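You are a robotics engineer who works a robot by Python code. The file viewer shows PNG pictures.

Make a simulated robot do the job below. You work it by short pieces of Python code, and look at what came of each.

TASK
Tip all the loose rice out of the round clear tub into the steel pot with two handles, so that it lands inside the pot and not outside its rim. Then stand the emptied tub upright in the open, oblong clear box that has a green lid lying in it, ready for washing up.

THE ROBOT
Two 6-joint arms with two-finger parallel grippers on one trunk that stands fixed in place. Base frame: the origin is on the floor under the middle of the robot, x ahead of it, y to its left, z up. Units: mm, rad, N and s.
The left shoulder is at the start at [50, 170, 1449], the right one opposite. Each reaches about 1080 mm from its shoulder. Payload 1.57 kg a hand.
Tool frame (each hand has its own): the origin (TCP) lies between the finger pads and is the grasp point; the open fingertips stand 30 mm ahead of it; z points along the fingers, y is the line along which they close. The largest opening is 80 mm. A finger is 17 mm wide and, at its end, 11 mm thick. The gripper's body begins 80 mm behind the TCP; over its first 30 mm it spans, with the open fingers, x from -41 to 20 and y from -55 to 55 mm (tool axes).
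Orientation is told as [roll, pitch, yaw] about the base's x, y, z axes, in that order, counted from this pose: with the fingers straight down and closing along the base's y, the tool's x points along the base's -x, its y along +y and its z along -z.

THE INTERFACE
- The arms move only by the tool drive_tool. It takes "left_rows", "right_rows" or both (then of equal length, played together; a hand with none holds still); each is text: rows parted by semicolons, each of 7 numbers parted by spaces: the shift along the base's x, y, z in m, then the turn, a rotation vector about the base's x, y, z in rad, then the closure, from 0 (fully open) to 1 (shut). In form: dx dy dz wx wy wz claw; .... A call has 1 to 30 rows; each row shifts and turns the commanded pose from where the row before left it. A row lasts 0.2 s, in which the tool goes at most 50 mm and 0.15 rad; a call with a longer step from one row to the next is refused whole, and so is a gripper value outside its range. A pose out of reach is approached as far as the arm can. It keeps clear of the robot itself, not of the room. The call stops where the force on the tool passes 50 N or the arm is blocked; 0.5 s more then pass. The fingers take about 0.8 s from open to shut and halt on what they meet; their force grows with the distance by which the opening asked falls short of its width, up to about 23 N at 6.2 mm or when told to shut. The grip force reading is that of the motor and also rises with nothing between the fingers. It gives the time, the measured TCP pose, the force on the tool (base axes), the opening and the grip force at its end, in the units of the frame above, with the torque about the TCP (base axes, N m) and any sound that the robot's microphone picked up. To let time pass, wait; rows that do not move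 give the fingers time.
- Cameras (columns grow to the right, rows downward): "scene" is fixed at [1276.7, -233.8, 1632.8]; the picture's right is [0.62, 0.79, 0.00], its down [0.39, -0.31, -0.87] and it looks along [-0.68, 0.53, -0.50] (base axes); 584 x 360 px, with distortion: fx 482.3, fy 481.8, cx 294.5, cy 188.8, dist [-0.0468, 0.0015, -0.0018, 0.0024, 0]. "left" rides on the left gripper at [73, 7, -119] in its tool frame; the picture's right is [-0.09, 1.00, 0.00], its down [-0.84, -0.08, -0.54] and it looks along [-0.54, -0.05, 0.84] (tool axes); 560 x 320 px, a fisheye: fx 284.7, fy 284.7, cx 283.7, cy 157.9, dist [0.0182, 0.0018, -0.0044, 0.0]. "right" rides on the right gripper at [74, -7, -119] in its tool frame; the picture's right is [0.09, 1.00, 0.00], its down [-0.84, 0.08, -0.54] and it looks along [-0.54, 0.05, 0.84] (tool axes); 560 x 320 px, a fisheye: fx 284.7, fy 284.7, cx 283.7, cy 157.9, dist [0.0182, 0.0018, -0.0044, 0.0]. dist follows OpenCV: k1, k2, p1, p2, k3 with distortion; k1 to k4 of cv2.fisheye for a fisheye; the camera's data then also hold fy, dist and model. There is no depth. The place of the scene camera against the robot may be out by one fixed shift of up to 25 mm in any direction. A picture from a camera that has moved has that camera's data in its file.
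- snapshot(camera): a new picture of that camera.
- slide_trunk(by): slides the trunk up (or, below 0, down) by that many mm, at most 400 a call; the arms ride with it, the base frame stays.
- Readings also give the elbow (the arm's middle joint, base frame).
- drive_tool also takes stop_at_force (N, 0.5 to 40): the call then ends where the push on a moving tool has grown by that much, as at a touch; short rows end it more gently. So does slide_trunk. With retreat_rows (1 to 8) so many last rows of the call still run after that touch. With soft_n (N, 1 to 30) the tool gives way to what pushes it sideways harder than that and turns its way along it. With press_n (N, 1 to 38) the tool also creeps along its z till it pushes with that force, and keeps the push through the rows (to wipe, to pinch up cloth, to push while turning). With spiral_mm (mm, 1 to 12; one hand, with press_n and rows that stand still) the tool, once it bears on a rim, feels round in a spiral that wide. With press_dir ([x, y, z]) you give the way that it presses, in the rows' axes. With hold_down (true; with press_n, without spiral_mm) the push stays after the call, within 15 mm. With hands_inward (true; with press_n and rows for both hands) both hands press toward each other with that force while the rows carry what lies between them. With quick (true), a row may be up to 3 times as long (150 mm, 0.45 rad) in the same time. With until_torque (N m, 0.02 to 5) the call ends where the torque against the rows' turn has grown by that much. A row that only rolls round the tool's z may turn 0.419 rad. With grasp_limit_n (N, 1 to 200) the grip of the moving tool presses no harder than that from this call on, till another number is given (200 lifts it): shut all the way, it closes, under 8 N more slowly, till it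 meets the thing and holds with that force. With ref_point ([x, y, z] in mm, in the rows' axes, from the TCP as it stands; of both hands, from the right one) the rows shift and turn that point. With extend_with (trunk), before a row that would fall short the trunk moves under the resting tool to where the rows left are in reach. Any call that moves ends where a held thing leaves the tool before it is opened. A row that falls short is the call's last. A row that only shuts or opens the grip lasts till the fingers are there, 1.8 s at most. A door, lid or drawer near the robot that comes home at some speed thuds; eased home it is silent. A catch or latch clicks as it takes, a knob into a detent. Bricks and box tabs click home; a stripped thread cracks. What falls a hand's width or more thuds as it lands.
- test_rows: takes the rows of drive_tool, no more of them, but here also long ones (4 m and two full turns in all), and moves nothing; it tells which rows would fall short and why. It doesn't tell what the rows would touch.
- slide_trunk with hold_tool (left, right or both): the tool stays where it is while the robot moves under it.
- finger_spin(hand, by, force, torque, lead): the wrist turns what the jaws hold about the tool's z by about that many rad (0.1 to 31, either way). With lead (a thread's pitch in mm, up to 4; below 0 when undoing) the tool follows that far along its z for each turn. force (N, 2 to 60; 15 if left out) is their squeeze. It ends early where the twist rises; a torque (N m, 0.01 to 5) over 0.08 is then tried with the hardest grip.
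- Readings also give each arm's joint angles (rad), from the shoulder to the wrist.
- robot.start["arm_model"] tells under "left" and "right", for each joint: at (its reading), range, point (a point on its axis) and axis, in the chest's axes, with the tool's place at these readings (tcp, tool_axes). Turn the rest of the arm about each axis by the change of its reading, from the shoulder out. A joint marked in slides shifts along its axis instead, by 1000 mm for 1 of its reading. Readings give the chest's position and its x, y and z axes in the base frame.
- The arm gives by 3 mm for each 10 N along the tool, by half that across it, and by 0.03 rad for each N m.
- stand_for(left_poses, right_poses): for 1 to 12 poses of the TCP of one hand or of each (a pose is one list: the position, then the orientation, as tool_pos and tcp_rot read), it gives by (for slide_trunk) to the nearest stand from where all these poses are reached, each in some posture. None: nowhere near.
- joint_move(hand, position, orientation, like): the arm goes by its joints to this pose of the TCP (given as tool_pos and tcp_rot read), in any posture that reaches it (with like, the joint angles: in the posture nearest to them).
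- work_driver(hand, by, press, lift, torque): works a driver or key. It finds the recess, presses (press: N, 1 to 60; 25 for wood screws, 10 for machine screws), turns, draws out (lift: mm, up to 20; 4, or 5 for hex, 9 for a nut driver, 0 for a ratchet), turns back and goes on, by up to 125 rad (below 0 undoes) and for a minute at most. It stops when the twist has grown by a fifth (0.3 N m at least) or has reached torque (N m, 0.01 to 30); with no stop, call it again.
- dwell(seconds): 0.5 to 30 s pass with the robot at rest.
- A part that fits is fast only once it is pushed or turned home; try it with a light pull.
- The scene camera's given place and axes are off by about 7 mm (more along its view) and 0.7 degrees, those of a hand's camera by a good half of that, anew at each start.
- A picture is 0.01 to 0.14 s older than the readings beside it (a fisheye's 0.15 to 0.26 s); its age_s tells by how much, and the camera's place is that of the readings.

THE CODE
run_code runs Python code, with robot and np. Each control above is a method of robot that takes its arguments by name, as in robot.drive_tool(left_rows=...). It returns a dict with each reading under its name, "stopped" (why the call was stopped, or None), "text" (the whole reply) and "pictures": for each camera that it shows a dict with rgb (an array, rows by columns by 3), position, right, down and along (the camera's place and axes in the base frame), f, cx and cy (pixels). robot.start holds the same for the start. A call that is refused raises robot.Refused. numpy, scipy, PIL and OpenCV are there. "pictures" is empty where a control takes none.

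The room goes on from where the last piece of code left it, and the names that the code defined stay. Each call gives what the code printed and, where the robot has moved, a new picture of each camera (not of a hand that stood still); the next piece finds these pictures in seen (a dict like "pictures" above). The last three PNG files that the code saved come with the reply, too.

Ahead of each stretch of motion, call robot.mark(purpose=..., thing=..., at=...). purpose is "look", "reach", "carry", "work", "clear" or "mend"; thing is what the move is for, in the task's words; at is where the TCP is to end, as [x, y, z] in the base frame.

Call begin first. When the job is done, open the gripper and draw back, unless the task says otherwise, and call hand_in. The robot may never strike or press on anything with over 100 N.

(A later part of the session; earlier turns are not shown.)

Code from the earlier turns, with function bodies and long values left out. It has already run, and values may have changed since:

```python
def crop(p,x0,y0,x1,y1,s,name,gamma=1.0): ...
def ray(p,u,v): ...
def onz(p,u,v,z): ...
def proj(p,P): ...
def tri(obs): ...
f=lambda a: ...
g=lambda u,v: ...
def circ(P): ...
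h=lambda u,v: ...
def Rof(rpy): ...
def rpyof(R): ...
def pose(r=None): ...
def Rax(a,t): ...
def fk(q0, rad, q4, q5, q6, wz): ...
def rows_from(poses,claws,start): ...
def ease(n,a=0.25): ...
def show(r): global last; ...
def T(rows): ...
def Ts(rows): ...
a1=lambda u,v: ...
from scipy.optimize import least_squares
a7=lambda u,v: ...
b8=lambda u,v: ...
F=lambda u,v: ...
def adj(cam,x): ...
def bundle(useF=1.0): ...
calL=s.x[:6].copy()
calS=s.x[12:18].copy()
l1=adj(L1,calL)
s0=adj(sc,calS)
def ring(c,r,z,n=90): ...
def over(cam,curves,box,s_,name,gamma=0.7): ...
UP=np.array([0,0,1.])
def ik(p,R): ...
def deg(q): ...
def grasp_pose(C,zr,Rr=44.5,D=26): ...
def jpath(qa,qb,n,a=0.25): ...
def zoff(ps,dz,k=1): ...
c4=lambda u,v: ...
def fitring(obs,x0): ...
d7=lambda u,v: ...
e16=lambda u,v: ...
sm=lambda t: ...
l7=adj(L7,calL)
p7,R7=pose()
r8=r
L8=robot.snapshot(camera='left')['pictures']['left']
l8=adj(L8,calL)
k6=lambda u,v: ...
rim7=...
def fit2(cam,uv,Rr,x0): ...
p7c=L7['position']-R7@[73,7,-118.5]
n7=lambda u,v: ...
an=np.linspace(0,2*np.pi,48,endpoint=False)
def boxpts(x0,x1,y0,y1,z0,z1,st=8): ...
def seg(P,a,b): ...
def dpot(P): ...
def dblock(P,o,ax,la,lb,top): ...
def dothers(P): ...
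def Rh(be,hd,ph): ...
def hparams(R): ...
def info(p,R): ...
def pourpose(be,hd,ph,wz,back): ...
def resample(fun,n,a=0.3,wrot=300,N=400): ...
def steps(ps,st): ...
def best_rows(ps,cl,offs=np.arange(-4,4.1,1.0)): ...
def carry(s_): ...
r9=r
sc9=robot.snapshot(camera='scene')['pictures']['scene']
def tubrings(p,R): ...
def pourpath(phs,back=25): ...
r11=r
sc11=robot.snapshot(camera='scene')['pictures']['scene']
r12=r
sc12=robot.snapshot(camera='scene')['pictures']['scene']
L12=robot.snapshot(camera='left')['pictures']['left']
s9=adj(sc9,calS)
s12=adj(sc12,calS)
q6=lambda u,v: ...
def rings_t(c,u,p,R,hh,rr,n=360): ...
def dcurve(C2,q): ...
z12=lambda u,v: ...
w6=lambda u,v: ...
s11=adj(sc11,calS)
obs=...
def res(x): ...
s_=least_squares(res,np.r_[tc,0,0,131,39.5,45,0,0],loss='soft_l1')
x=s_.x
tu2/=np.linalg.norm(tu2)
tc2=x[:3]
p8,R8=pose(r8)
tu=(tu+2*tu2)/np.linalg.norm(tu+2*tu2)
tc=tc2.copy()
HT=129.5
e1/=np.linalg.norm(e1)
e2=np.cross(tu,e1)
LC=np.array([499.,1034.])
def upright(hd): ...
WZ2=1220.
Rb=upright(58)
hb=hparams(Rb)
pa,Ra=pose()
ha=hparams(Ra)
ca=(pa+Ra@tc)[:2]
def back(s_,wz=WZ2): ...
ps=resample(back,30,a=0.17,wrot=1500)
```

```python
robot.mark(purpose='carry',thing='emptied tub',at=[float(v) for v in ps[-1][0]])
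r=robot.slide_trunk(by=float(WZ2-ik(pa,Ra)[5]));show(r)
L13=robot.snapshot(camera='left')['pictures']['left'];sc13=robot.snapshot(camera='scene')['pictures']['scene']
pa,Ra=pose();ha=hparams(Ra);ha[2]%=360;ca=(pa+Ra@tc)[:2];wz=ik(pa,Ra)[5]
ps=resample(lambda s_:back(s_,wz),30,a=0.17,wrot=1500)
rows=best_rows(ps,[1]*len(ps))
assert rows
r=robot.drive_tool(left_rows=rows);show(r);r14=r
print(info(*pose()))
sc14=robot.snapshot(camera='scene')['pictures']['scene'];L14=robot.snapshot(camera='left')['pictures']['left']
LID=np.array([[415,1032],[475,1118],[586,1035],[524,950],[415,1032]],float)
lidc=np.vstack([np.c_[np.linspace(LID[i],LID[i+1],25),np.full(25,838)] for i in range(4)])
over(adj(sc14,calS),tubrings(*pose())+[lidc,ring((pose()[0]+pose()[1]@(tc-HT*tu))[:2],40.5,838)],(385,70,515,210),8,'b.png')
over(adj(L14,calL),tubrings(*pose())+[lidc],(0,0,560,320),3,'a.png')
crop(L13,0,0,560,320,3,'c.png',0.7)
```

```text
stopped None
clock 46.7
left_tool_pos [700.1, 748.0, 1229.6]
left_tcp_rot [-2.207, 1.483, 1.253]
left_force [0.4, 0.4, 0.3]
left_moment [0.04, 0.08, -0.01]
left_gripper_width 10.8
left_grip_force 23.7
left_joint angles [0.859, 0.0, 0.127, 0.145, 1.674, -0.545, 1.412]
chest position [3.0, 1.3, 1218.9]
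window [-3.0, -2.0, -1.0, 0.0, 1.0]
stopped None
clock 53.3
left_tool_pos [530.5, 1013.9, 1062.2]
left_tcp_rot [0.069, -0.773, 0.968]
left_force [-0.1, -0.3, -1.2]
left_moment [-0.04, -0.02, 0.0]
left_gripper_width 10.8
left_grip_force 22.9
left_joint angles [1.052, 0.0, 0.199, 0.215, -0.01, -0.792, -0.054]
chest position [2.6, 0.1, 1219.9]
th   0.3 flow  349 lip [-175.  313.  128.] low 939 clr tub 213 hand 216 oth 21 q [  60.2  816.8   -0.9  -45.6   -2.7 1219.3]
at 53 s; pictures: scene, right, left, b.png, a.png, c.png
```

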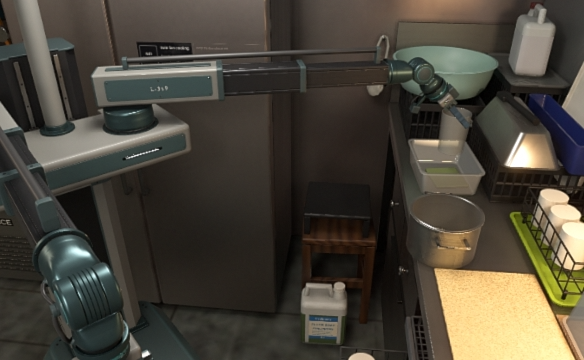

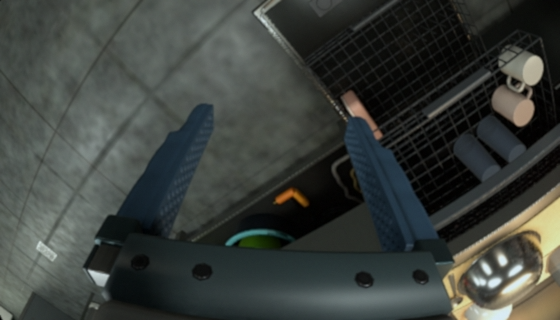

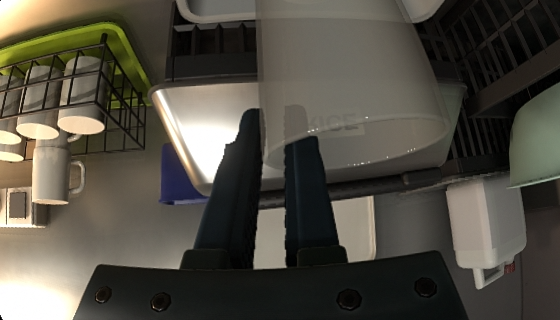

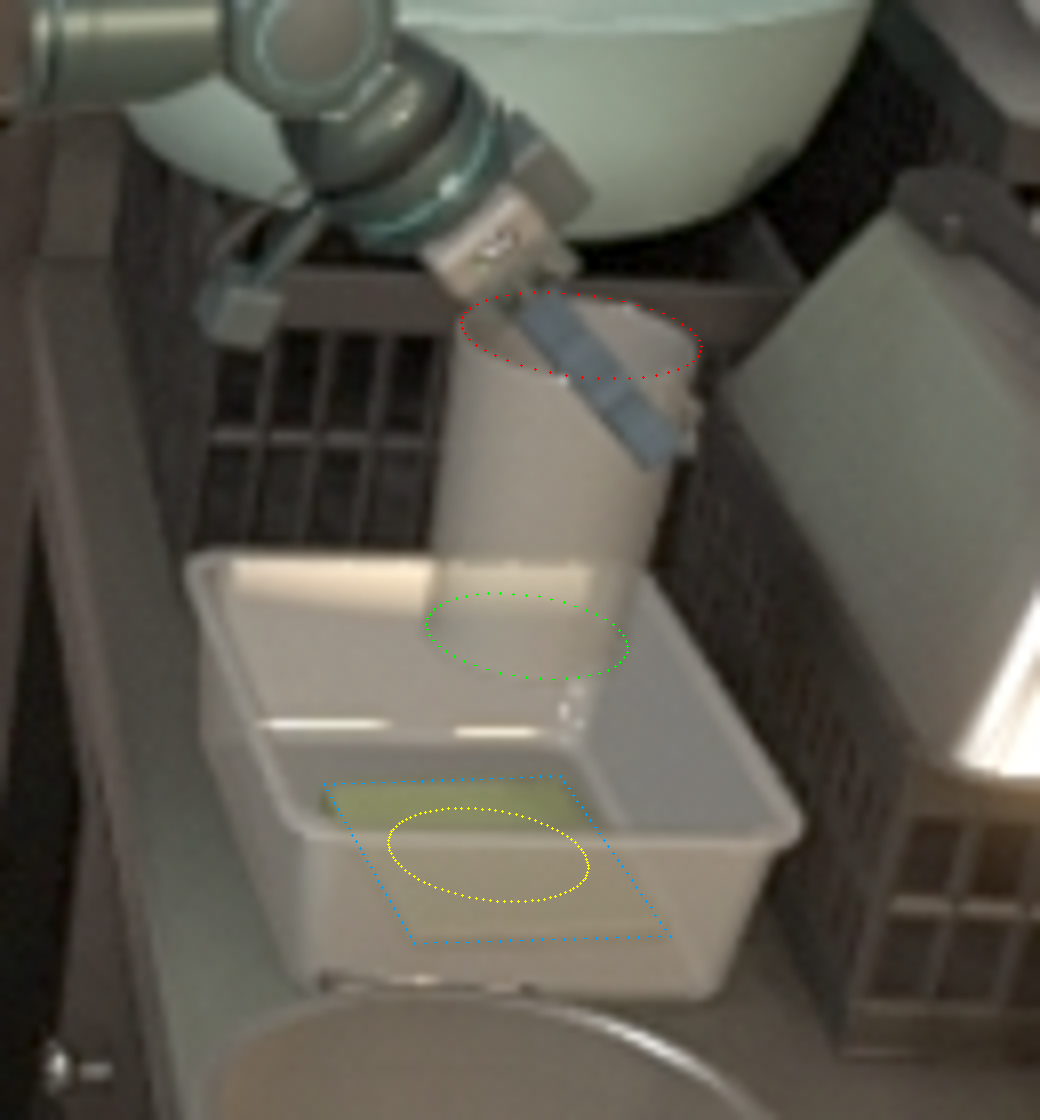

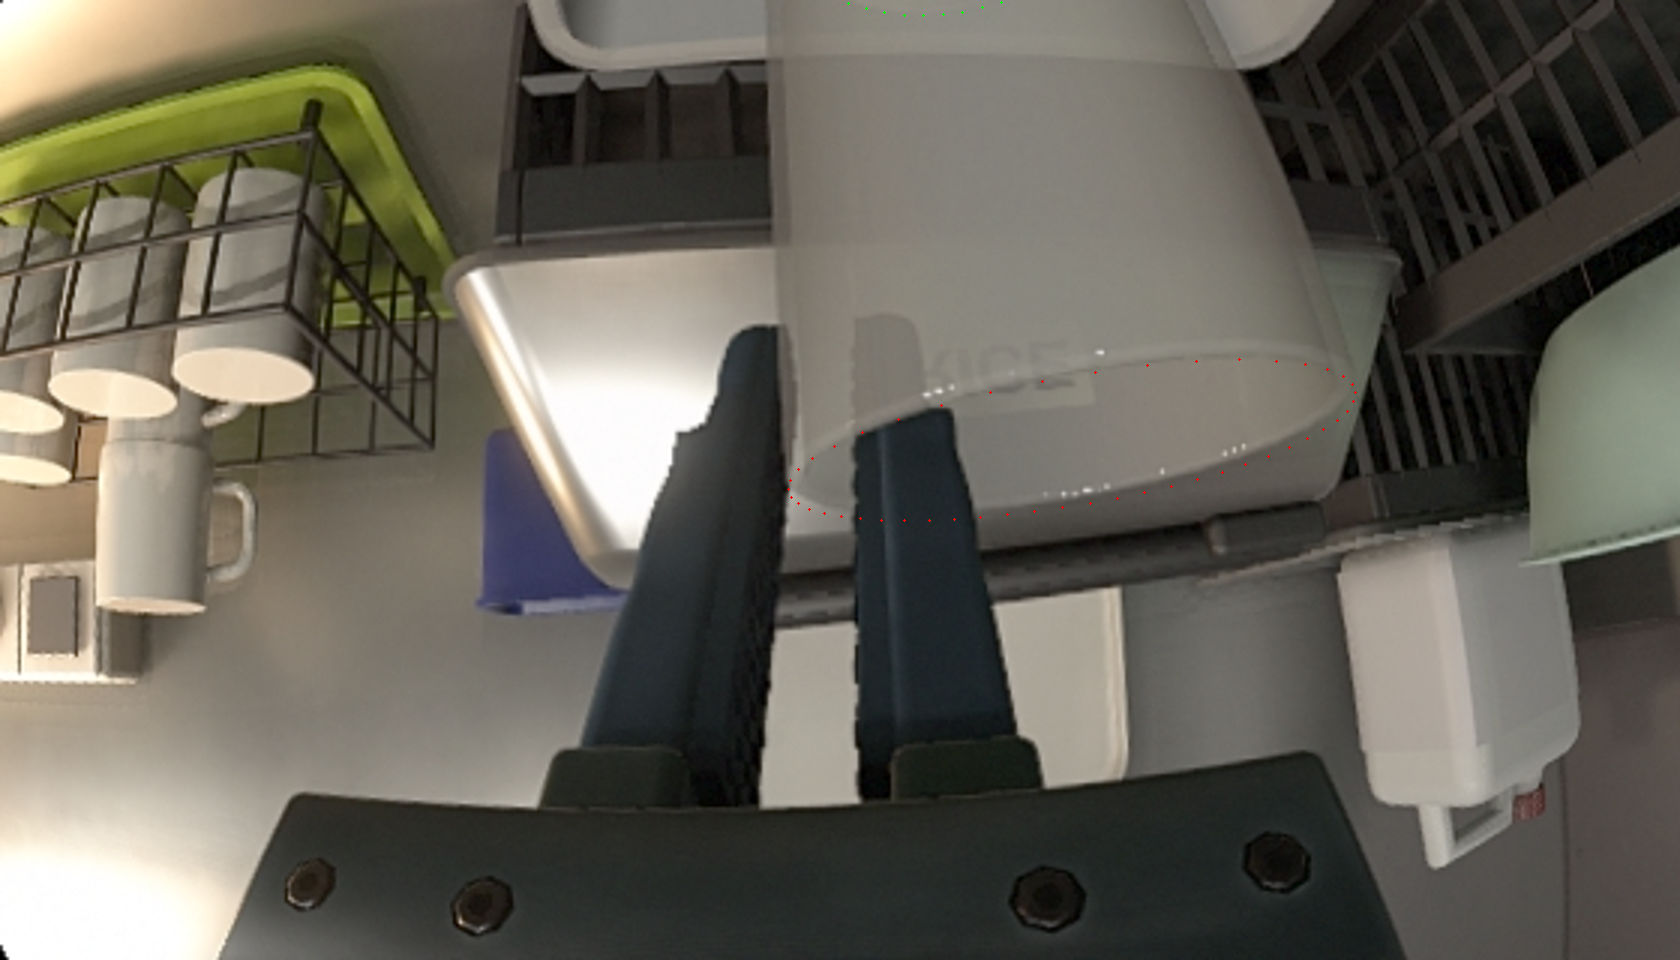

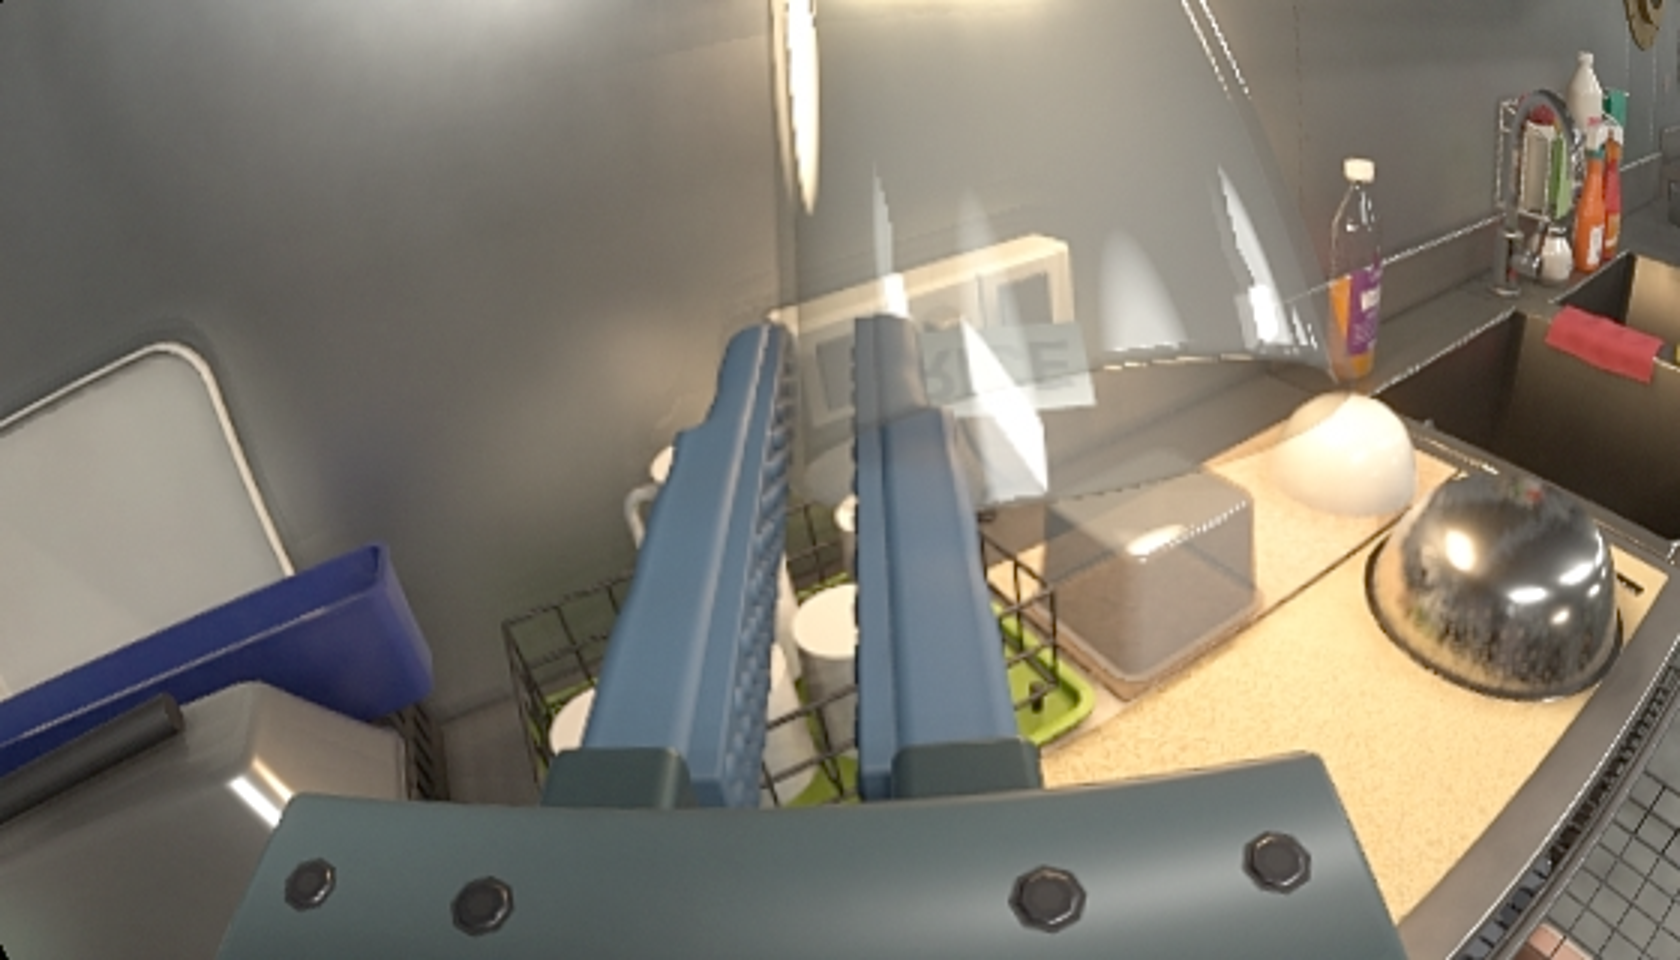

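```python
pa,Ra=pose()
robot.mark(purpose='carry',thing='emptied tub',at=[float(v) for v in pa-UP*101])
r=robot.slide_trunk(by=-86.0);show(r);r15=r
sc15=robot.snapshot(camera='scene')['pictures']['scene'];L15=robot.snapshot(camera='left')['pictures']['left']
over(adj(sc15,calS),tubrings(*pose())+[lidc],(385,90,515,210),8,'b.png')
over(adj(L15,calL),tubrings(*pose())+[lidc],(0,0,560,320),3,'a.png')
```

```text
stopped None
clock 54.8
left_tool_pos [530.7, 1013.1, 975.2]
left_tcp_rot [0.069, -0.774, 0.969]
left_force [-0.7, -0.1, -0.7]
left_moment [0.0, -0.05, -0.01]
left_gripper_width 10.8
left_grip_force 22.9
left_joint angles [1.052, 0.0, 0.199, 0.215, -0.01, -0.791, -0.054]
chest position [0.6, 1.4, 1134.0]
at 55 s; pictures: scene, right, left, b.png, a.png
```

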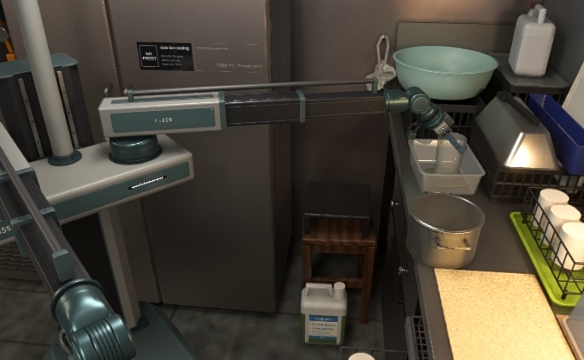

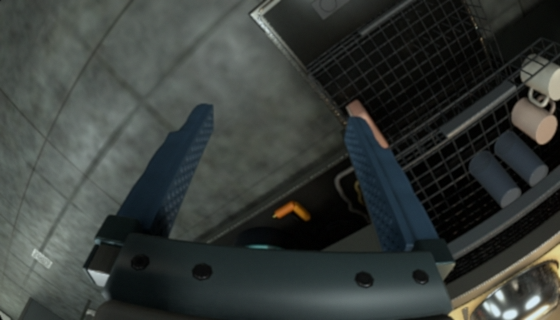

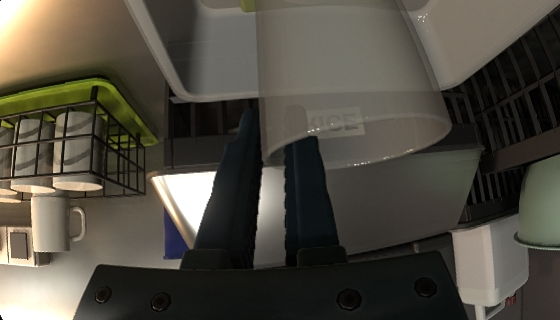

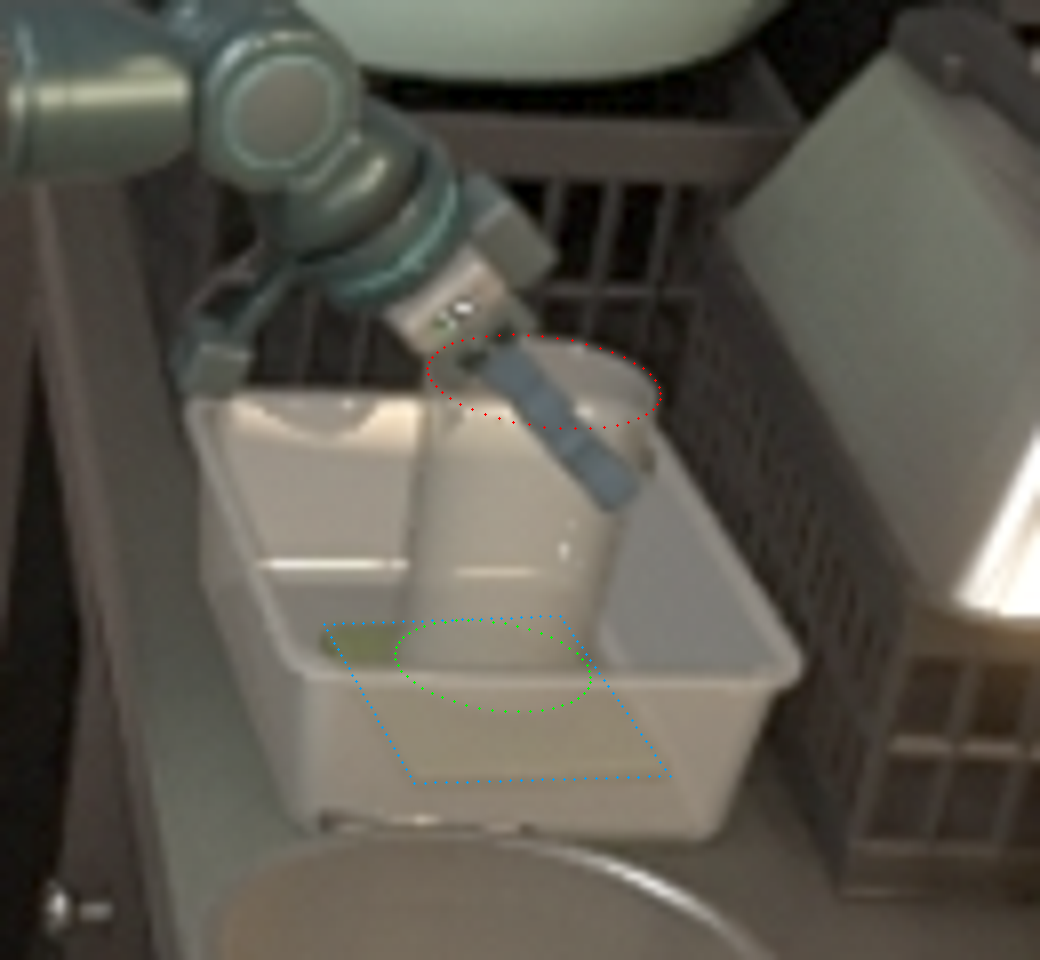

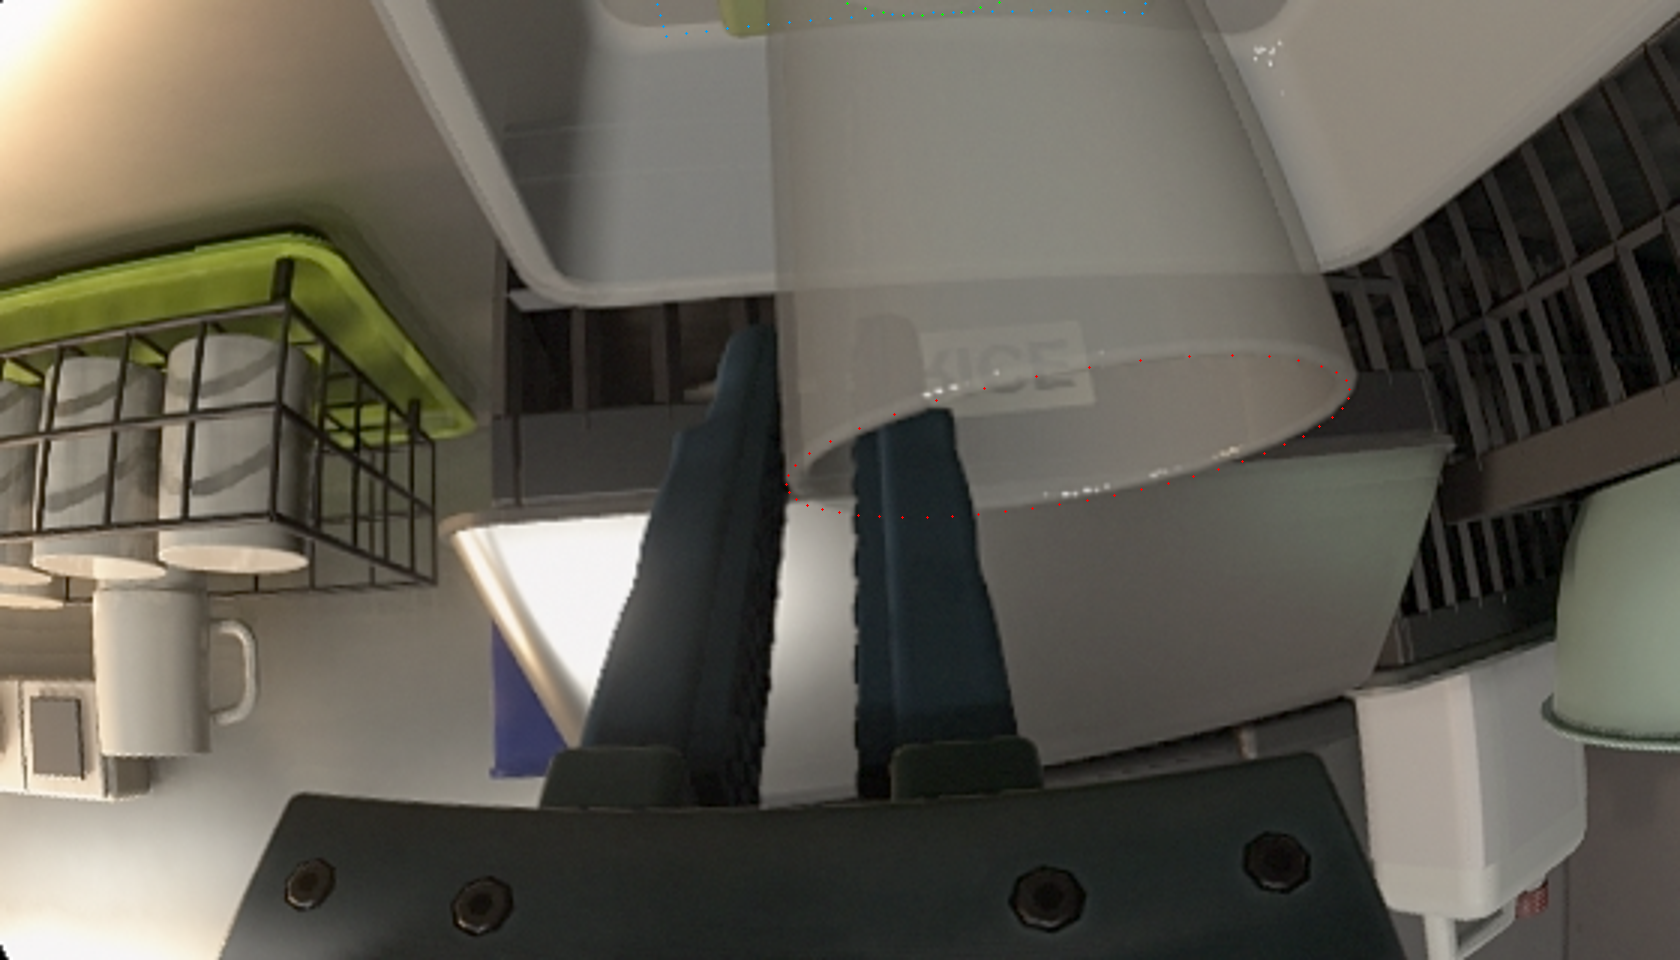

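```python
r=robot.slide_trunk(by=-24.0,stop_at_force=2.5);show(r);r16=r
sc16=robot.snapshot(camera='scene')['pictures']['scene'];L16=robot.snapshot(camera='left')['pictures']['left']
print(info(*pose()))
over(adj(sc16,calS),tubrings(*pose())+[lidc],(385,90,515,210),8,'b.png')
crop(L16,230,0,470,200,6,'a.png',0.6)
```

```text
stopped the force on the tool changed by as much as was asked; the commanded pose is now the measured one
clock 56.6
left_tool_pos [531.5, 1014.0, 959.6]
left_tcp_rot [0.069, -0.774, 0.969]
left_force [-0.1, -0.2, -0.4]
left_moment [-0.03, -0.02, 0.0]
left_gripper_width 10.8
left_grip_force 22.8
left_joint angles [1.051, 0.0, 0.199, 0.215, -0.01, -0.792, -0.052]
chest position [1.3, 1.2, 1119.8]
th   0.3 flow  338 lip [-176.  305.   26.] low 836 clr tub 209 hand 159 oth 0 q [  60.1  817.2   -1.   -45.5   -2.6 1116.6]
at 57 s; pictures: scene, right, left, b.png, a.png
```

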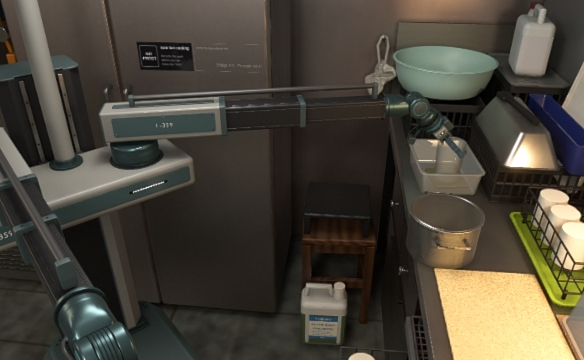

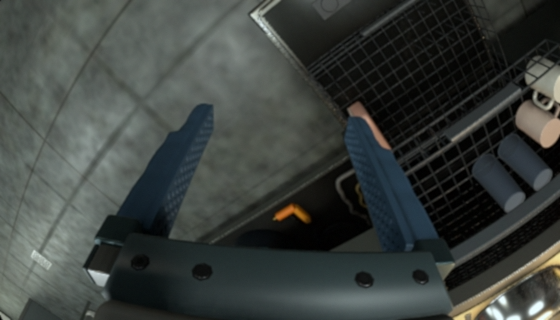

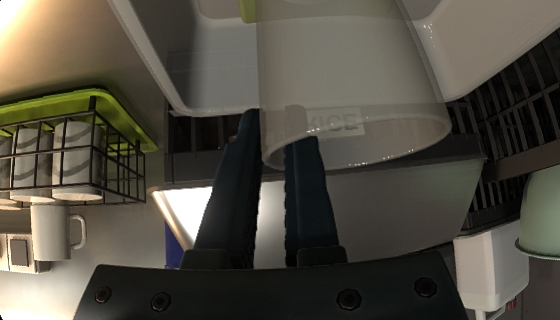

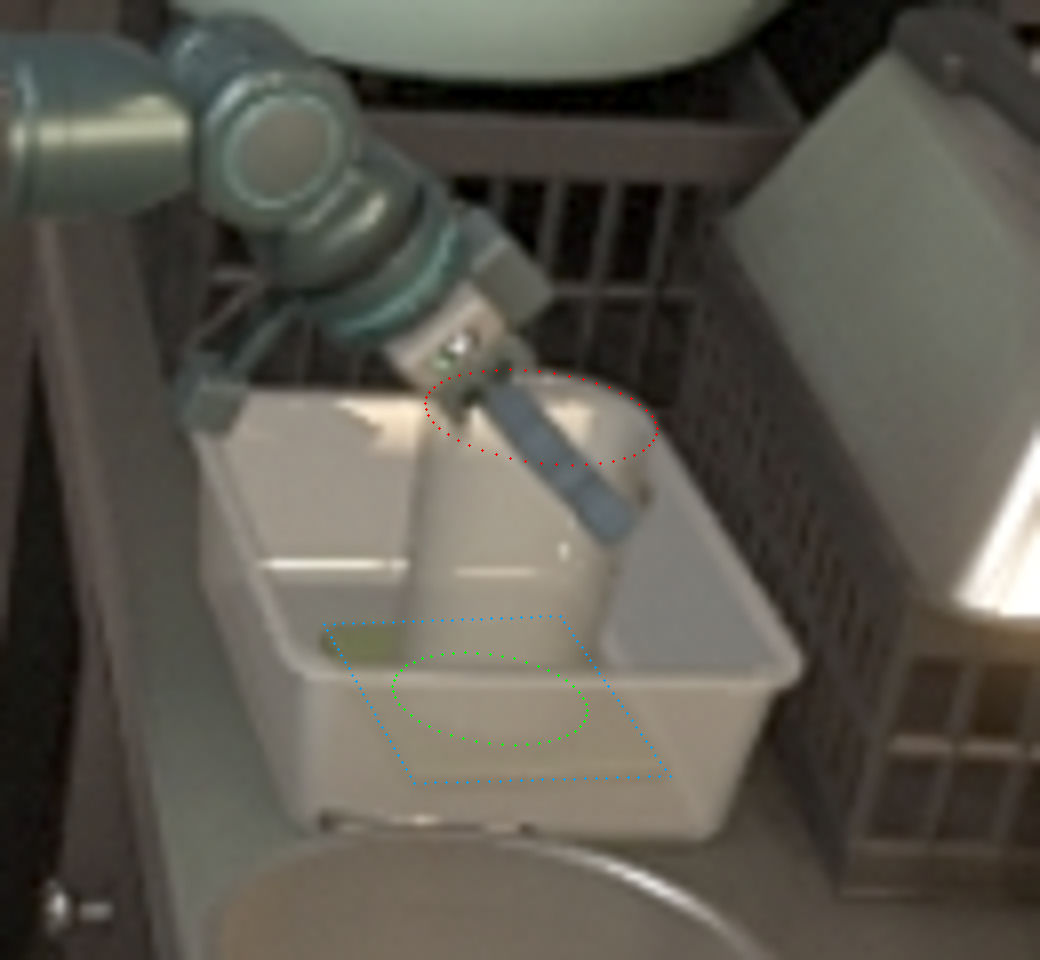

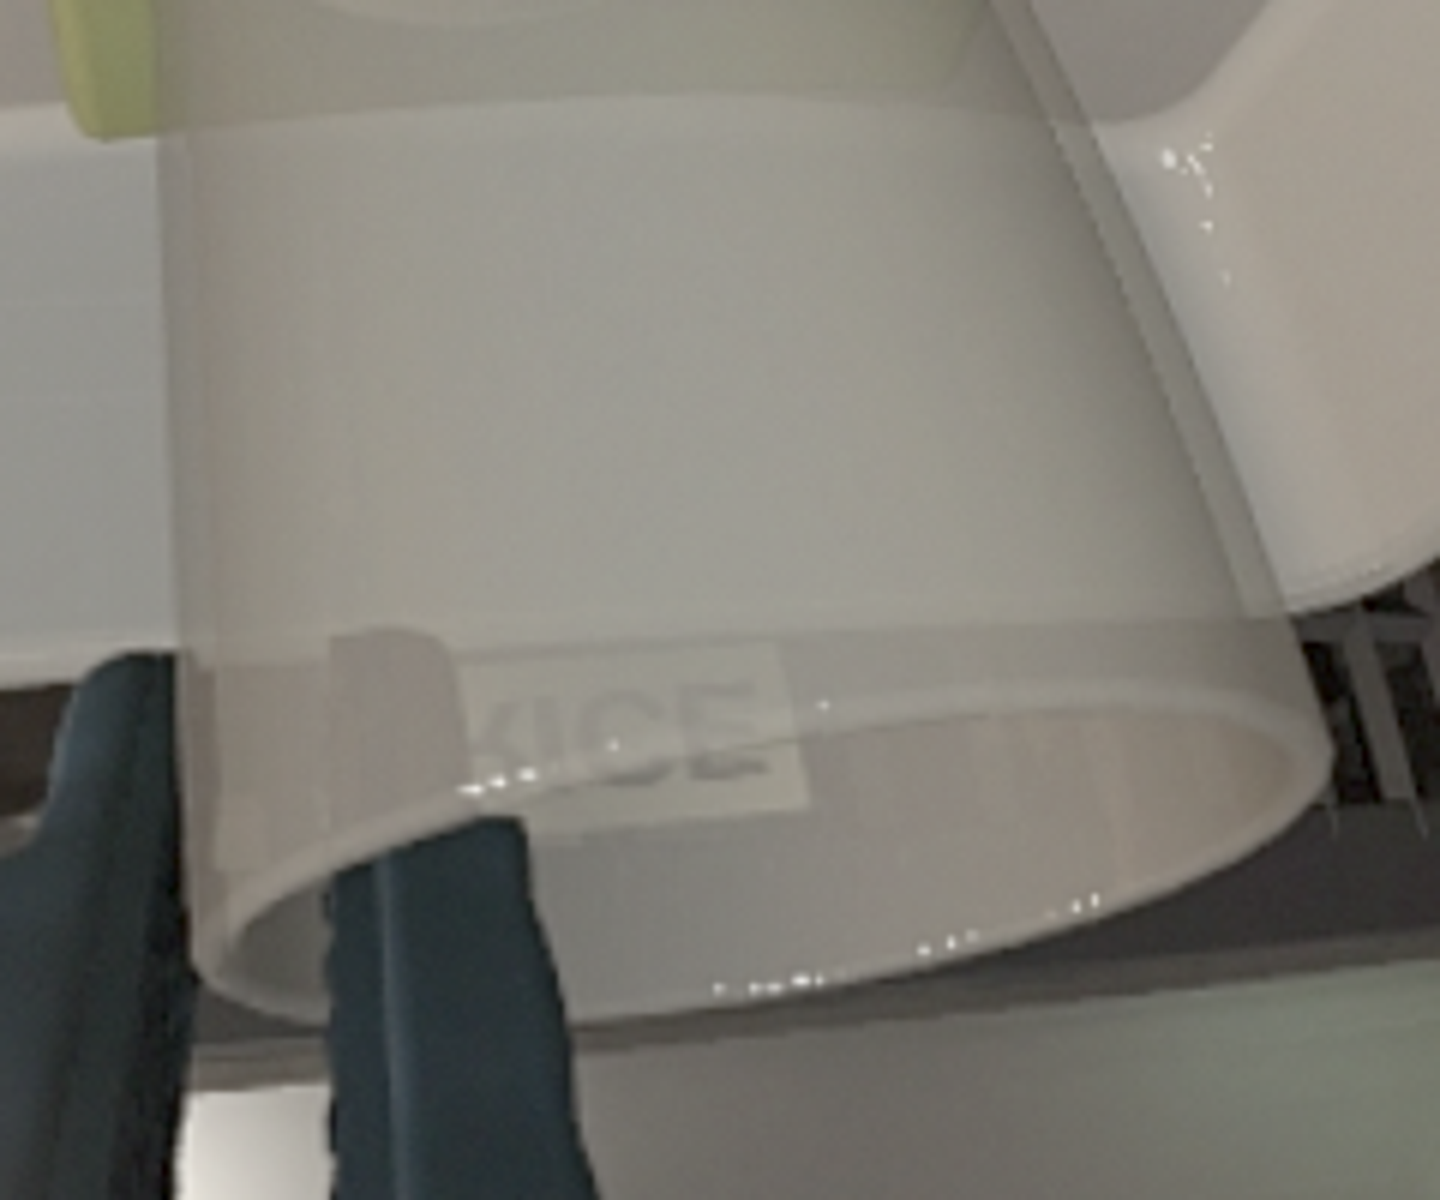

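```python
pa,Ra=pose();Cfin=(pa+Ra@tc)
robot.mark(purpose='clear',thing='emptied tub',at=[float(v) for v in pa+UP*180])
r=robot.drive_tool(left_rows='0 0 0 0 0 0 0.85;0 0 0 0 0 0 0.72;0 0 0 0 0 0 0.55;0 0 0 0 0 0 0.55');show(r)
sc17=robot.snapshot(camera='scene')['pictures']['scene'];L17=robot.snapshot(camera='left')['pictures']['left']
over(adj(L17,calL),[ring(Cfin[:2],45,Cfin[2])],(200,0,470,200),5,'a.png')
over(adj(sc17,calS),[ring(Cfin[:2],45,Cfin[2]),ring(Cfin[:2],40.5,837)],(385,90,515,210),8,'b.png')
```

```text
stopped None
clock 58.2
left_tool_pos [529.7, 1013.1, 960.9]
left_tcp_rot [0.07, -0.772, 0.967]
left_force [-0.2, -0.3, 0.7]
left_moment [-0.01, -0.01, 0.03]
left_gripper_width 35.6
left_grip_force 0.1
left_joint angles [1.051, 0.0, 0.199, 0.215, -0.01, -0.794, -0.052]
chest position [1.3, 1.1, 1119.8]
at 58 s; pictures: scene, left, a.png, b.png
```

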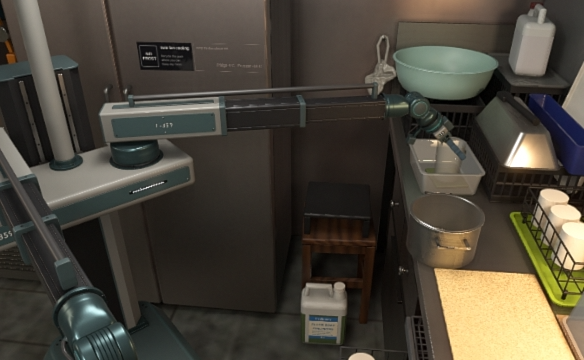

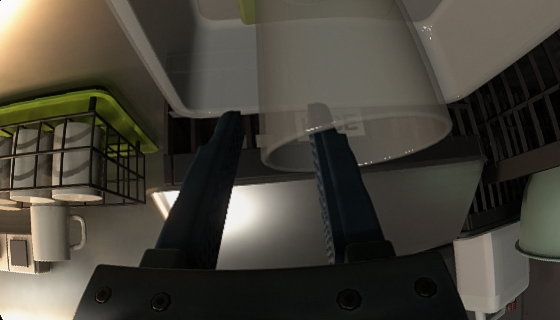

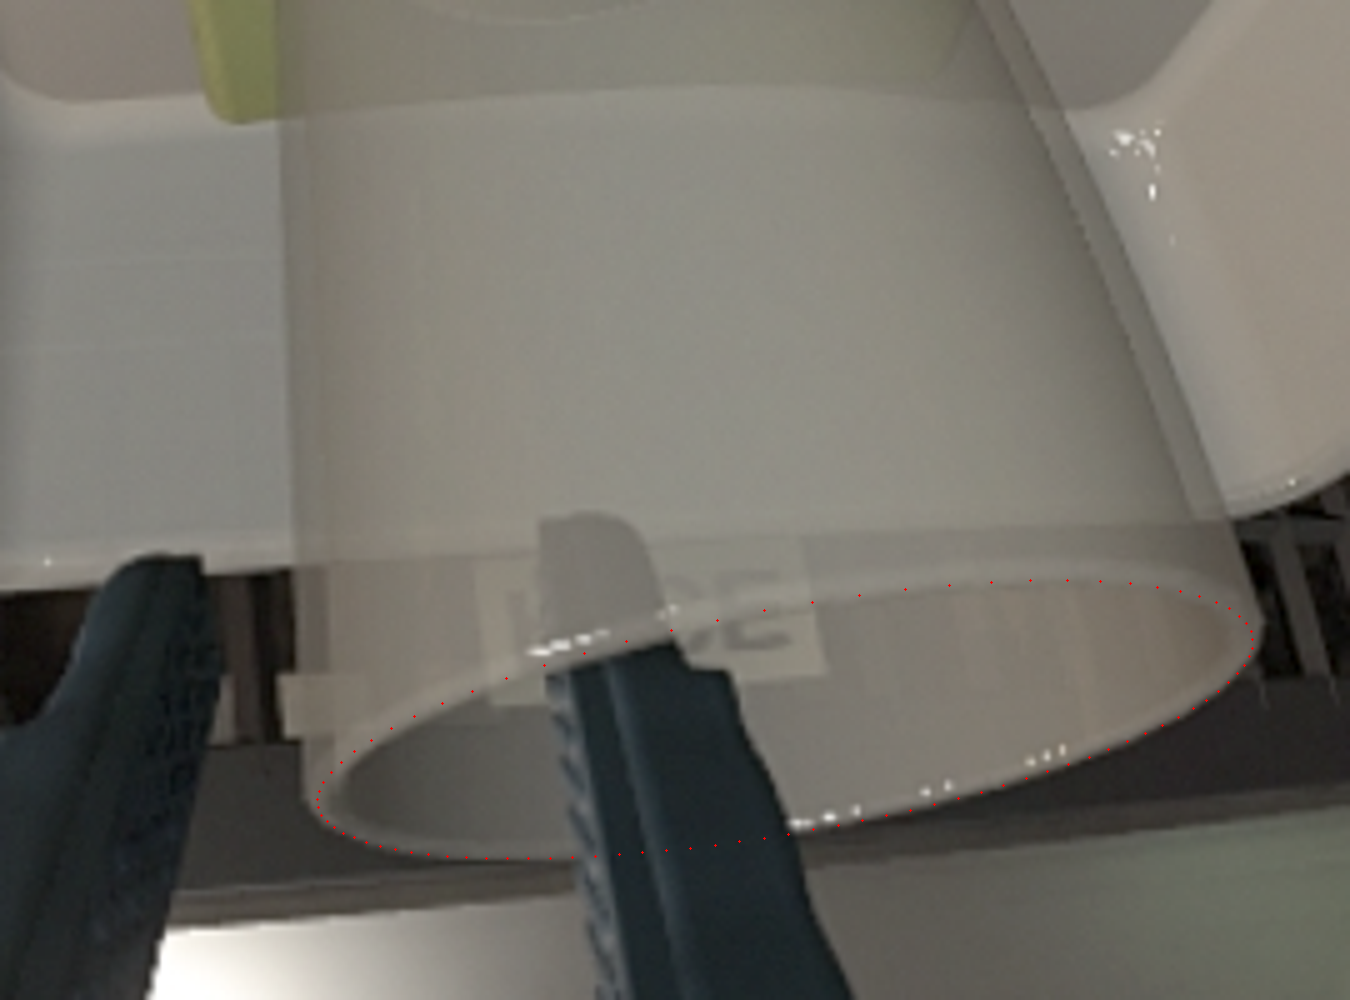

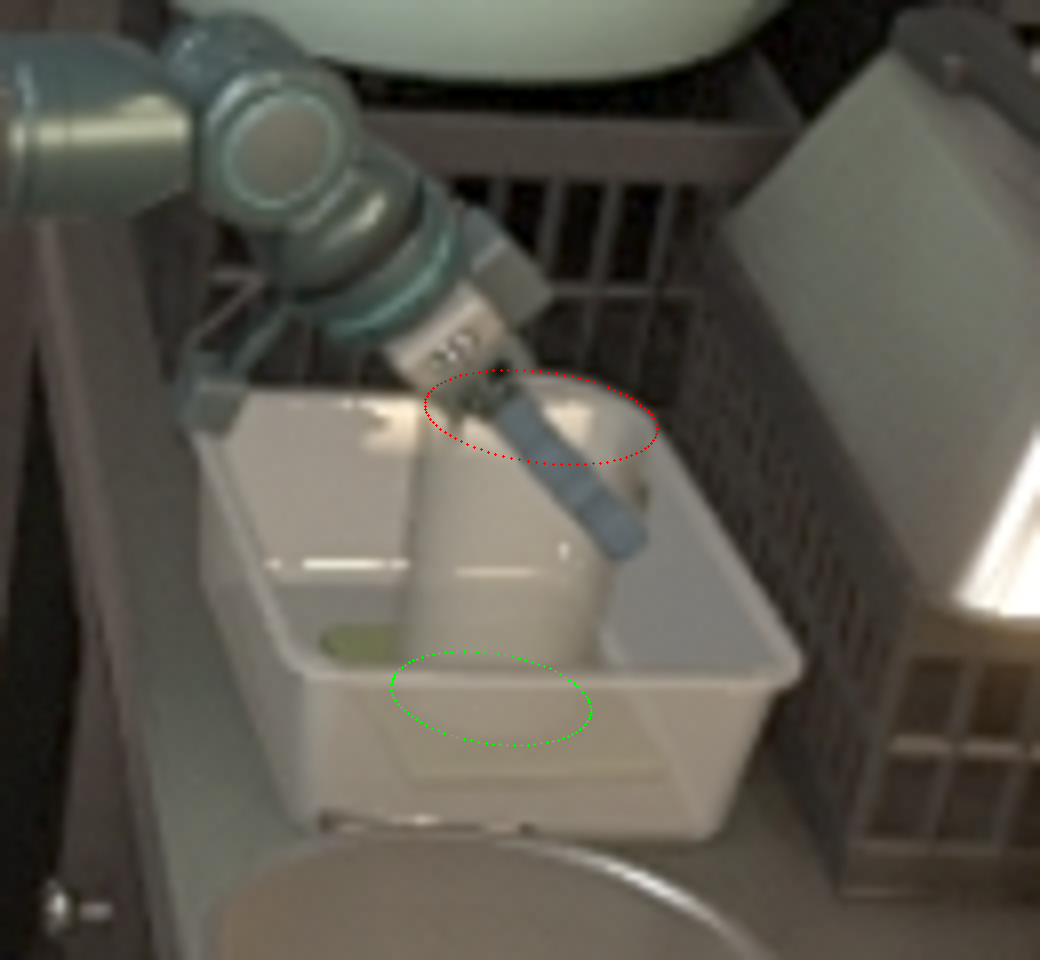

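```python
robot.mark(purpose='clear',thing='emptied tub',at=[float(v) for v in pose()[0]+UP*230])
r=robot.slide_trunk(by=230.0);show(r)
qa=ik(*pose());qb=np.array([np.radians(48),715,0,np.radians(-82),0,qa[5]])
ps=jpath(qa,qb,11,0.3)
print(steps(ps,pose()),ps[-1][0])
rows=best_rows(ps,list(np.linspace(0.5,0,11)))
robot.mark(purpose='clear',thing='emptied tub',at=[float(v) for v in ps[-1][0]])
r=robot.drive_tool(left_rows=rows);show(r)
sc18=robot.snapshot(camera='scene')['pictures']['scene'];L18=robot.snapshot(camera='left')['pictures']['left']
crop(L18,0,0,560,320,3,'a.png',0.75)
crop(sc18,370,90,560,300,5,'b.png',0.75)
crop(sc18,0,0,584,360,3,'c.png',0.7)
```

```text
stopped None
clock 61.4
left_tool_pos [531.0, 1014.4, 1190.7]
left_tcp_rot [0.07, -0.774, 0.967]
left_force [0.3, -0.2, -0.1]
left_moment [-0.01, -0.02, 0.0]
left_gripper_width 35.6
left_grip_force 0.0
left_joint angles [1.052, 0.0, 0.199, 0.215, -0.01, -0.794, -0.054]
chest position [2.6, 2.5, 1348.7]
(np.float64(39.28087505273287), 0.08526395677960684) [ 548.92  724.5  1129.78]
window [-3.0, -2.0, -1.0]
stopped None
clock 63.6
left_tool_pos [555.1, 868.0, 1148.9]
left_tcp_rot [0.023, -0.458, 0.912]
left_force [0.1, 0.7, -1.0]
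left_moment [0.0, -0.01, 0.03]
left_gripper_width 60.6
left_grip_force 0.1
left_joint angles [0.944, 0.0, 0.173, 0.188, -0.007, -1.11, -0.026]
chest position [2.6, 2.3, 1348.2]
clock: 63.6
left_tool_pos: [555.1, 868.0, 1148.9]
left_tcp_rot: [0.023, -0.458, 0.912]
left_force: [0.1, 0.7, -1.0]
left_moment: [0.0, -0.01, 0.03]
left_gripper_width: 60.6
left_grip_force: 0.1
left_joint angles: [0.944, 0.0, 0.173, 0.188, -0.007, -1.11, -0.026]
left_elbow: [440.4, 705.9, 1351.0]
left hand out of reach, approached as far as the arm can: row 6 (row 6: the arm can't take that pose from this posture; short by 20.0 mm and 0.035 rad)
right_tool_pos: [794.2, -169.5, 1127.9]
right_tcp_rot: [-0.003, 0.002, 0.001]
right_force: [0.3, 0.5, -0.2]
right_moment: [0.01, -0.02, -0.01]
right_gripper_width: 80.2
right_grip_force: 0.0
right_joint angles: [0.0, 0.0, 0.148, 0.194, 0.0, -1.571, 0.0]
right_elbow: [691.6, -171.5, 1346.2]
left joints allow a turn about the tool's z of: [2.967, -2.967]
trunk travel left (down, up): [-854.0, 116.0]
chest position: [2.6, 2.3, 1348.2]
chest axes: [[1.0, -0.0001, -0.0014], [0.0001, 1.0, -0.001], [0.0014, 0.001, 1.0]]
at 64 s; pictures: scene, right, left, a.png, b.png, c.png
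```

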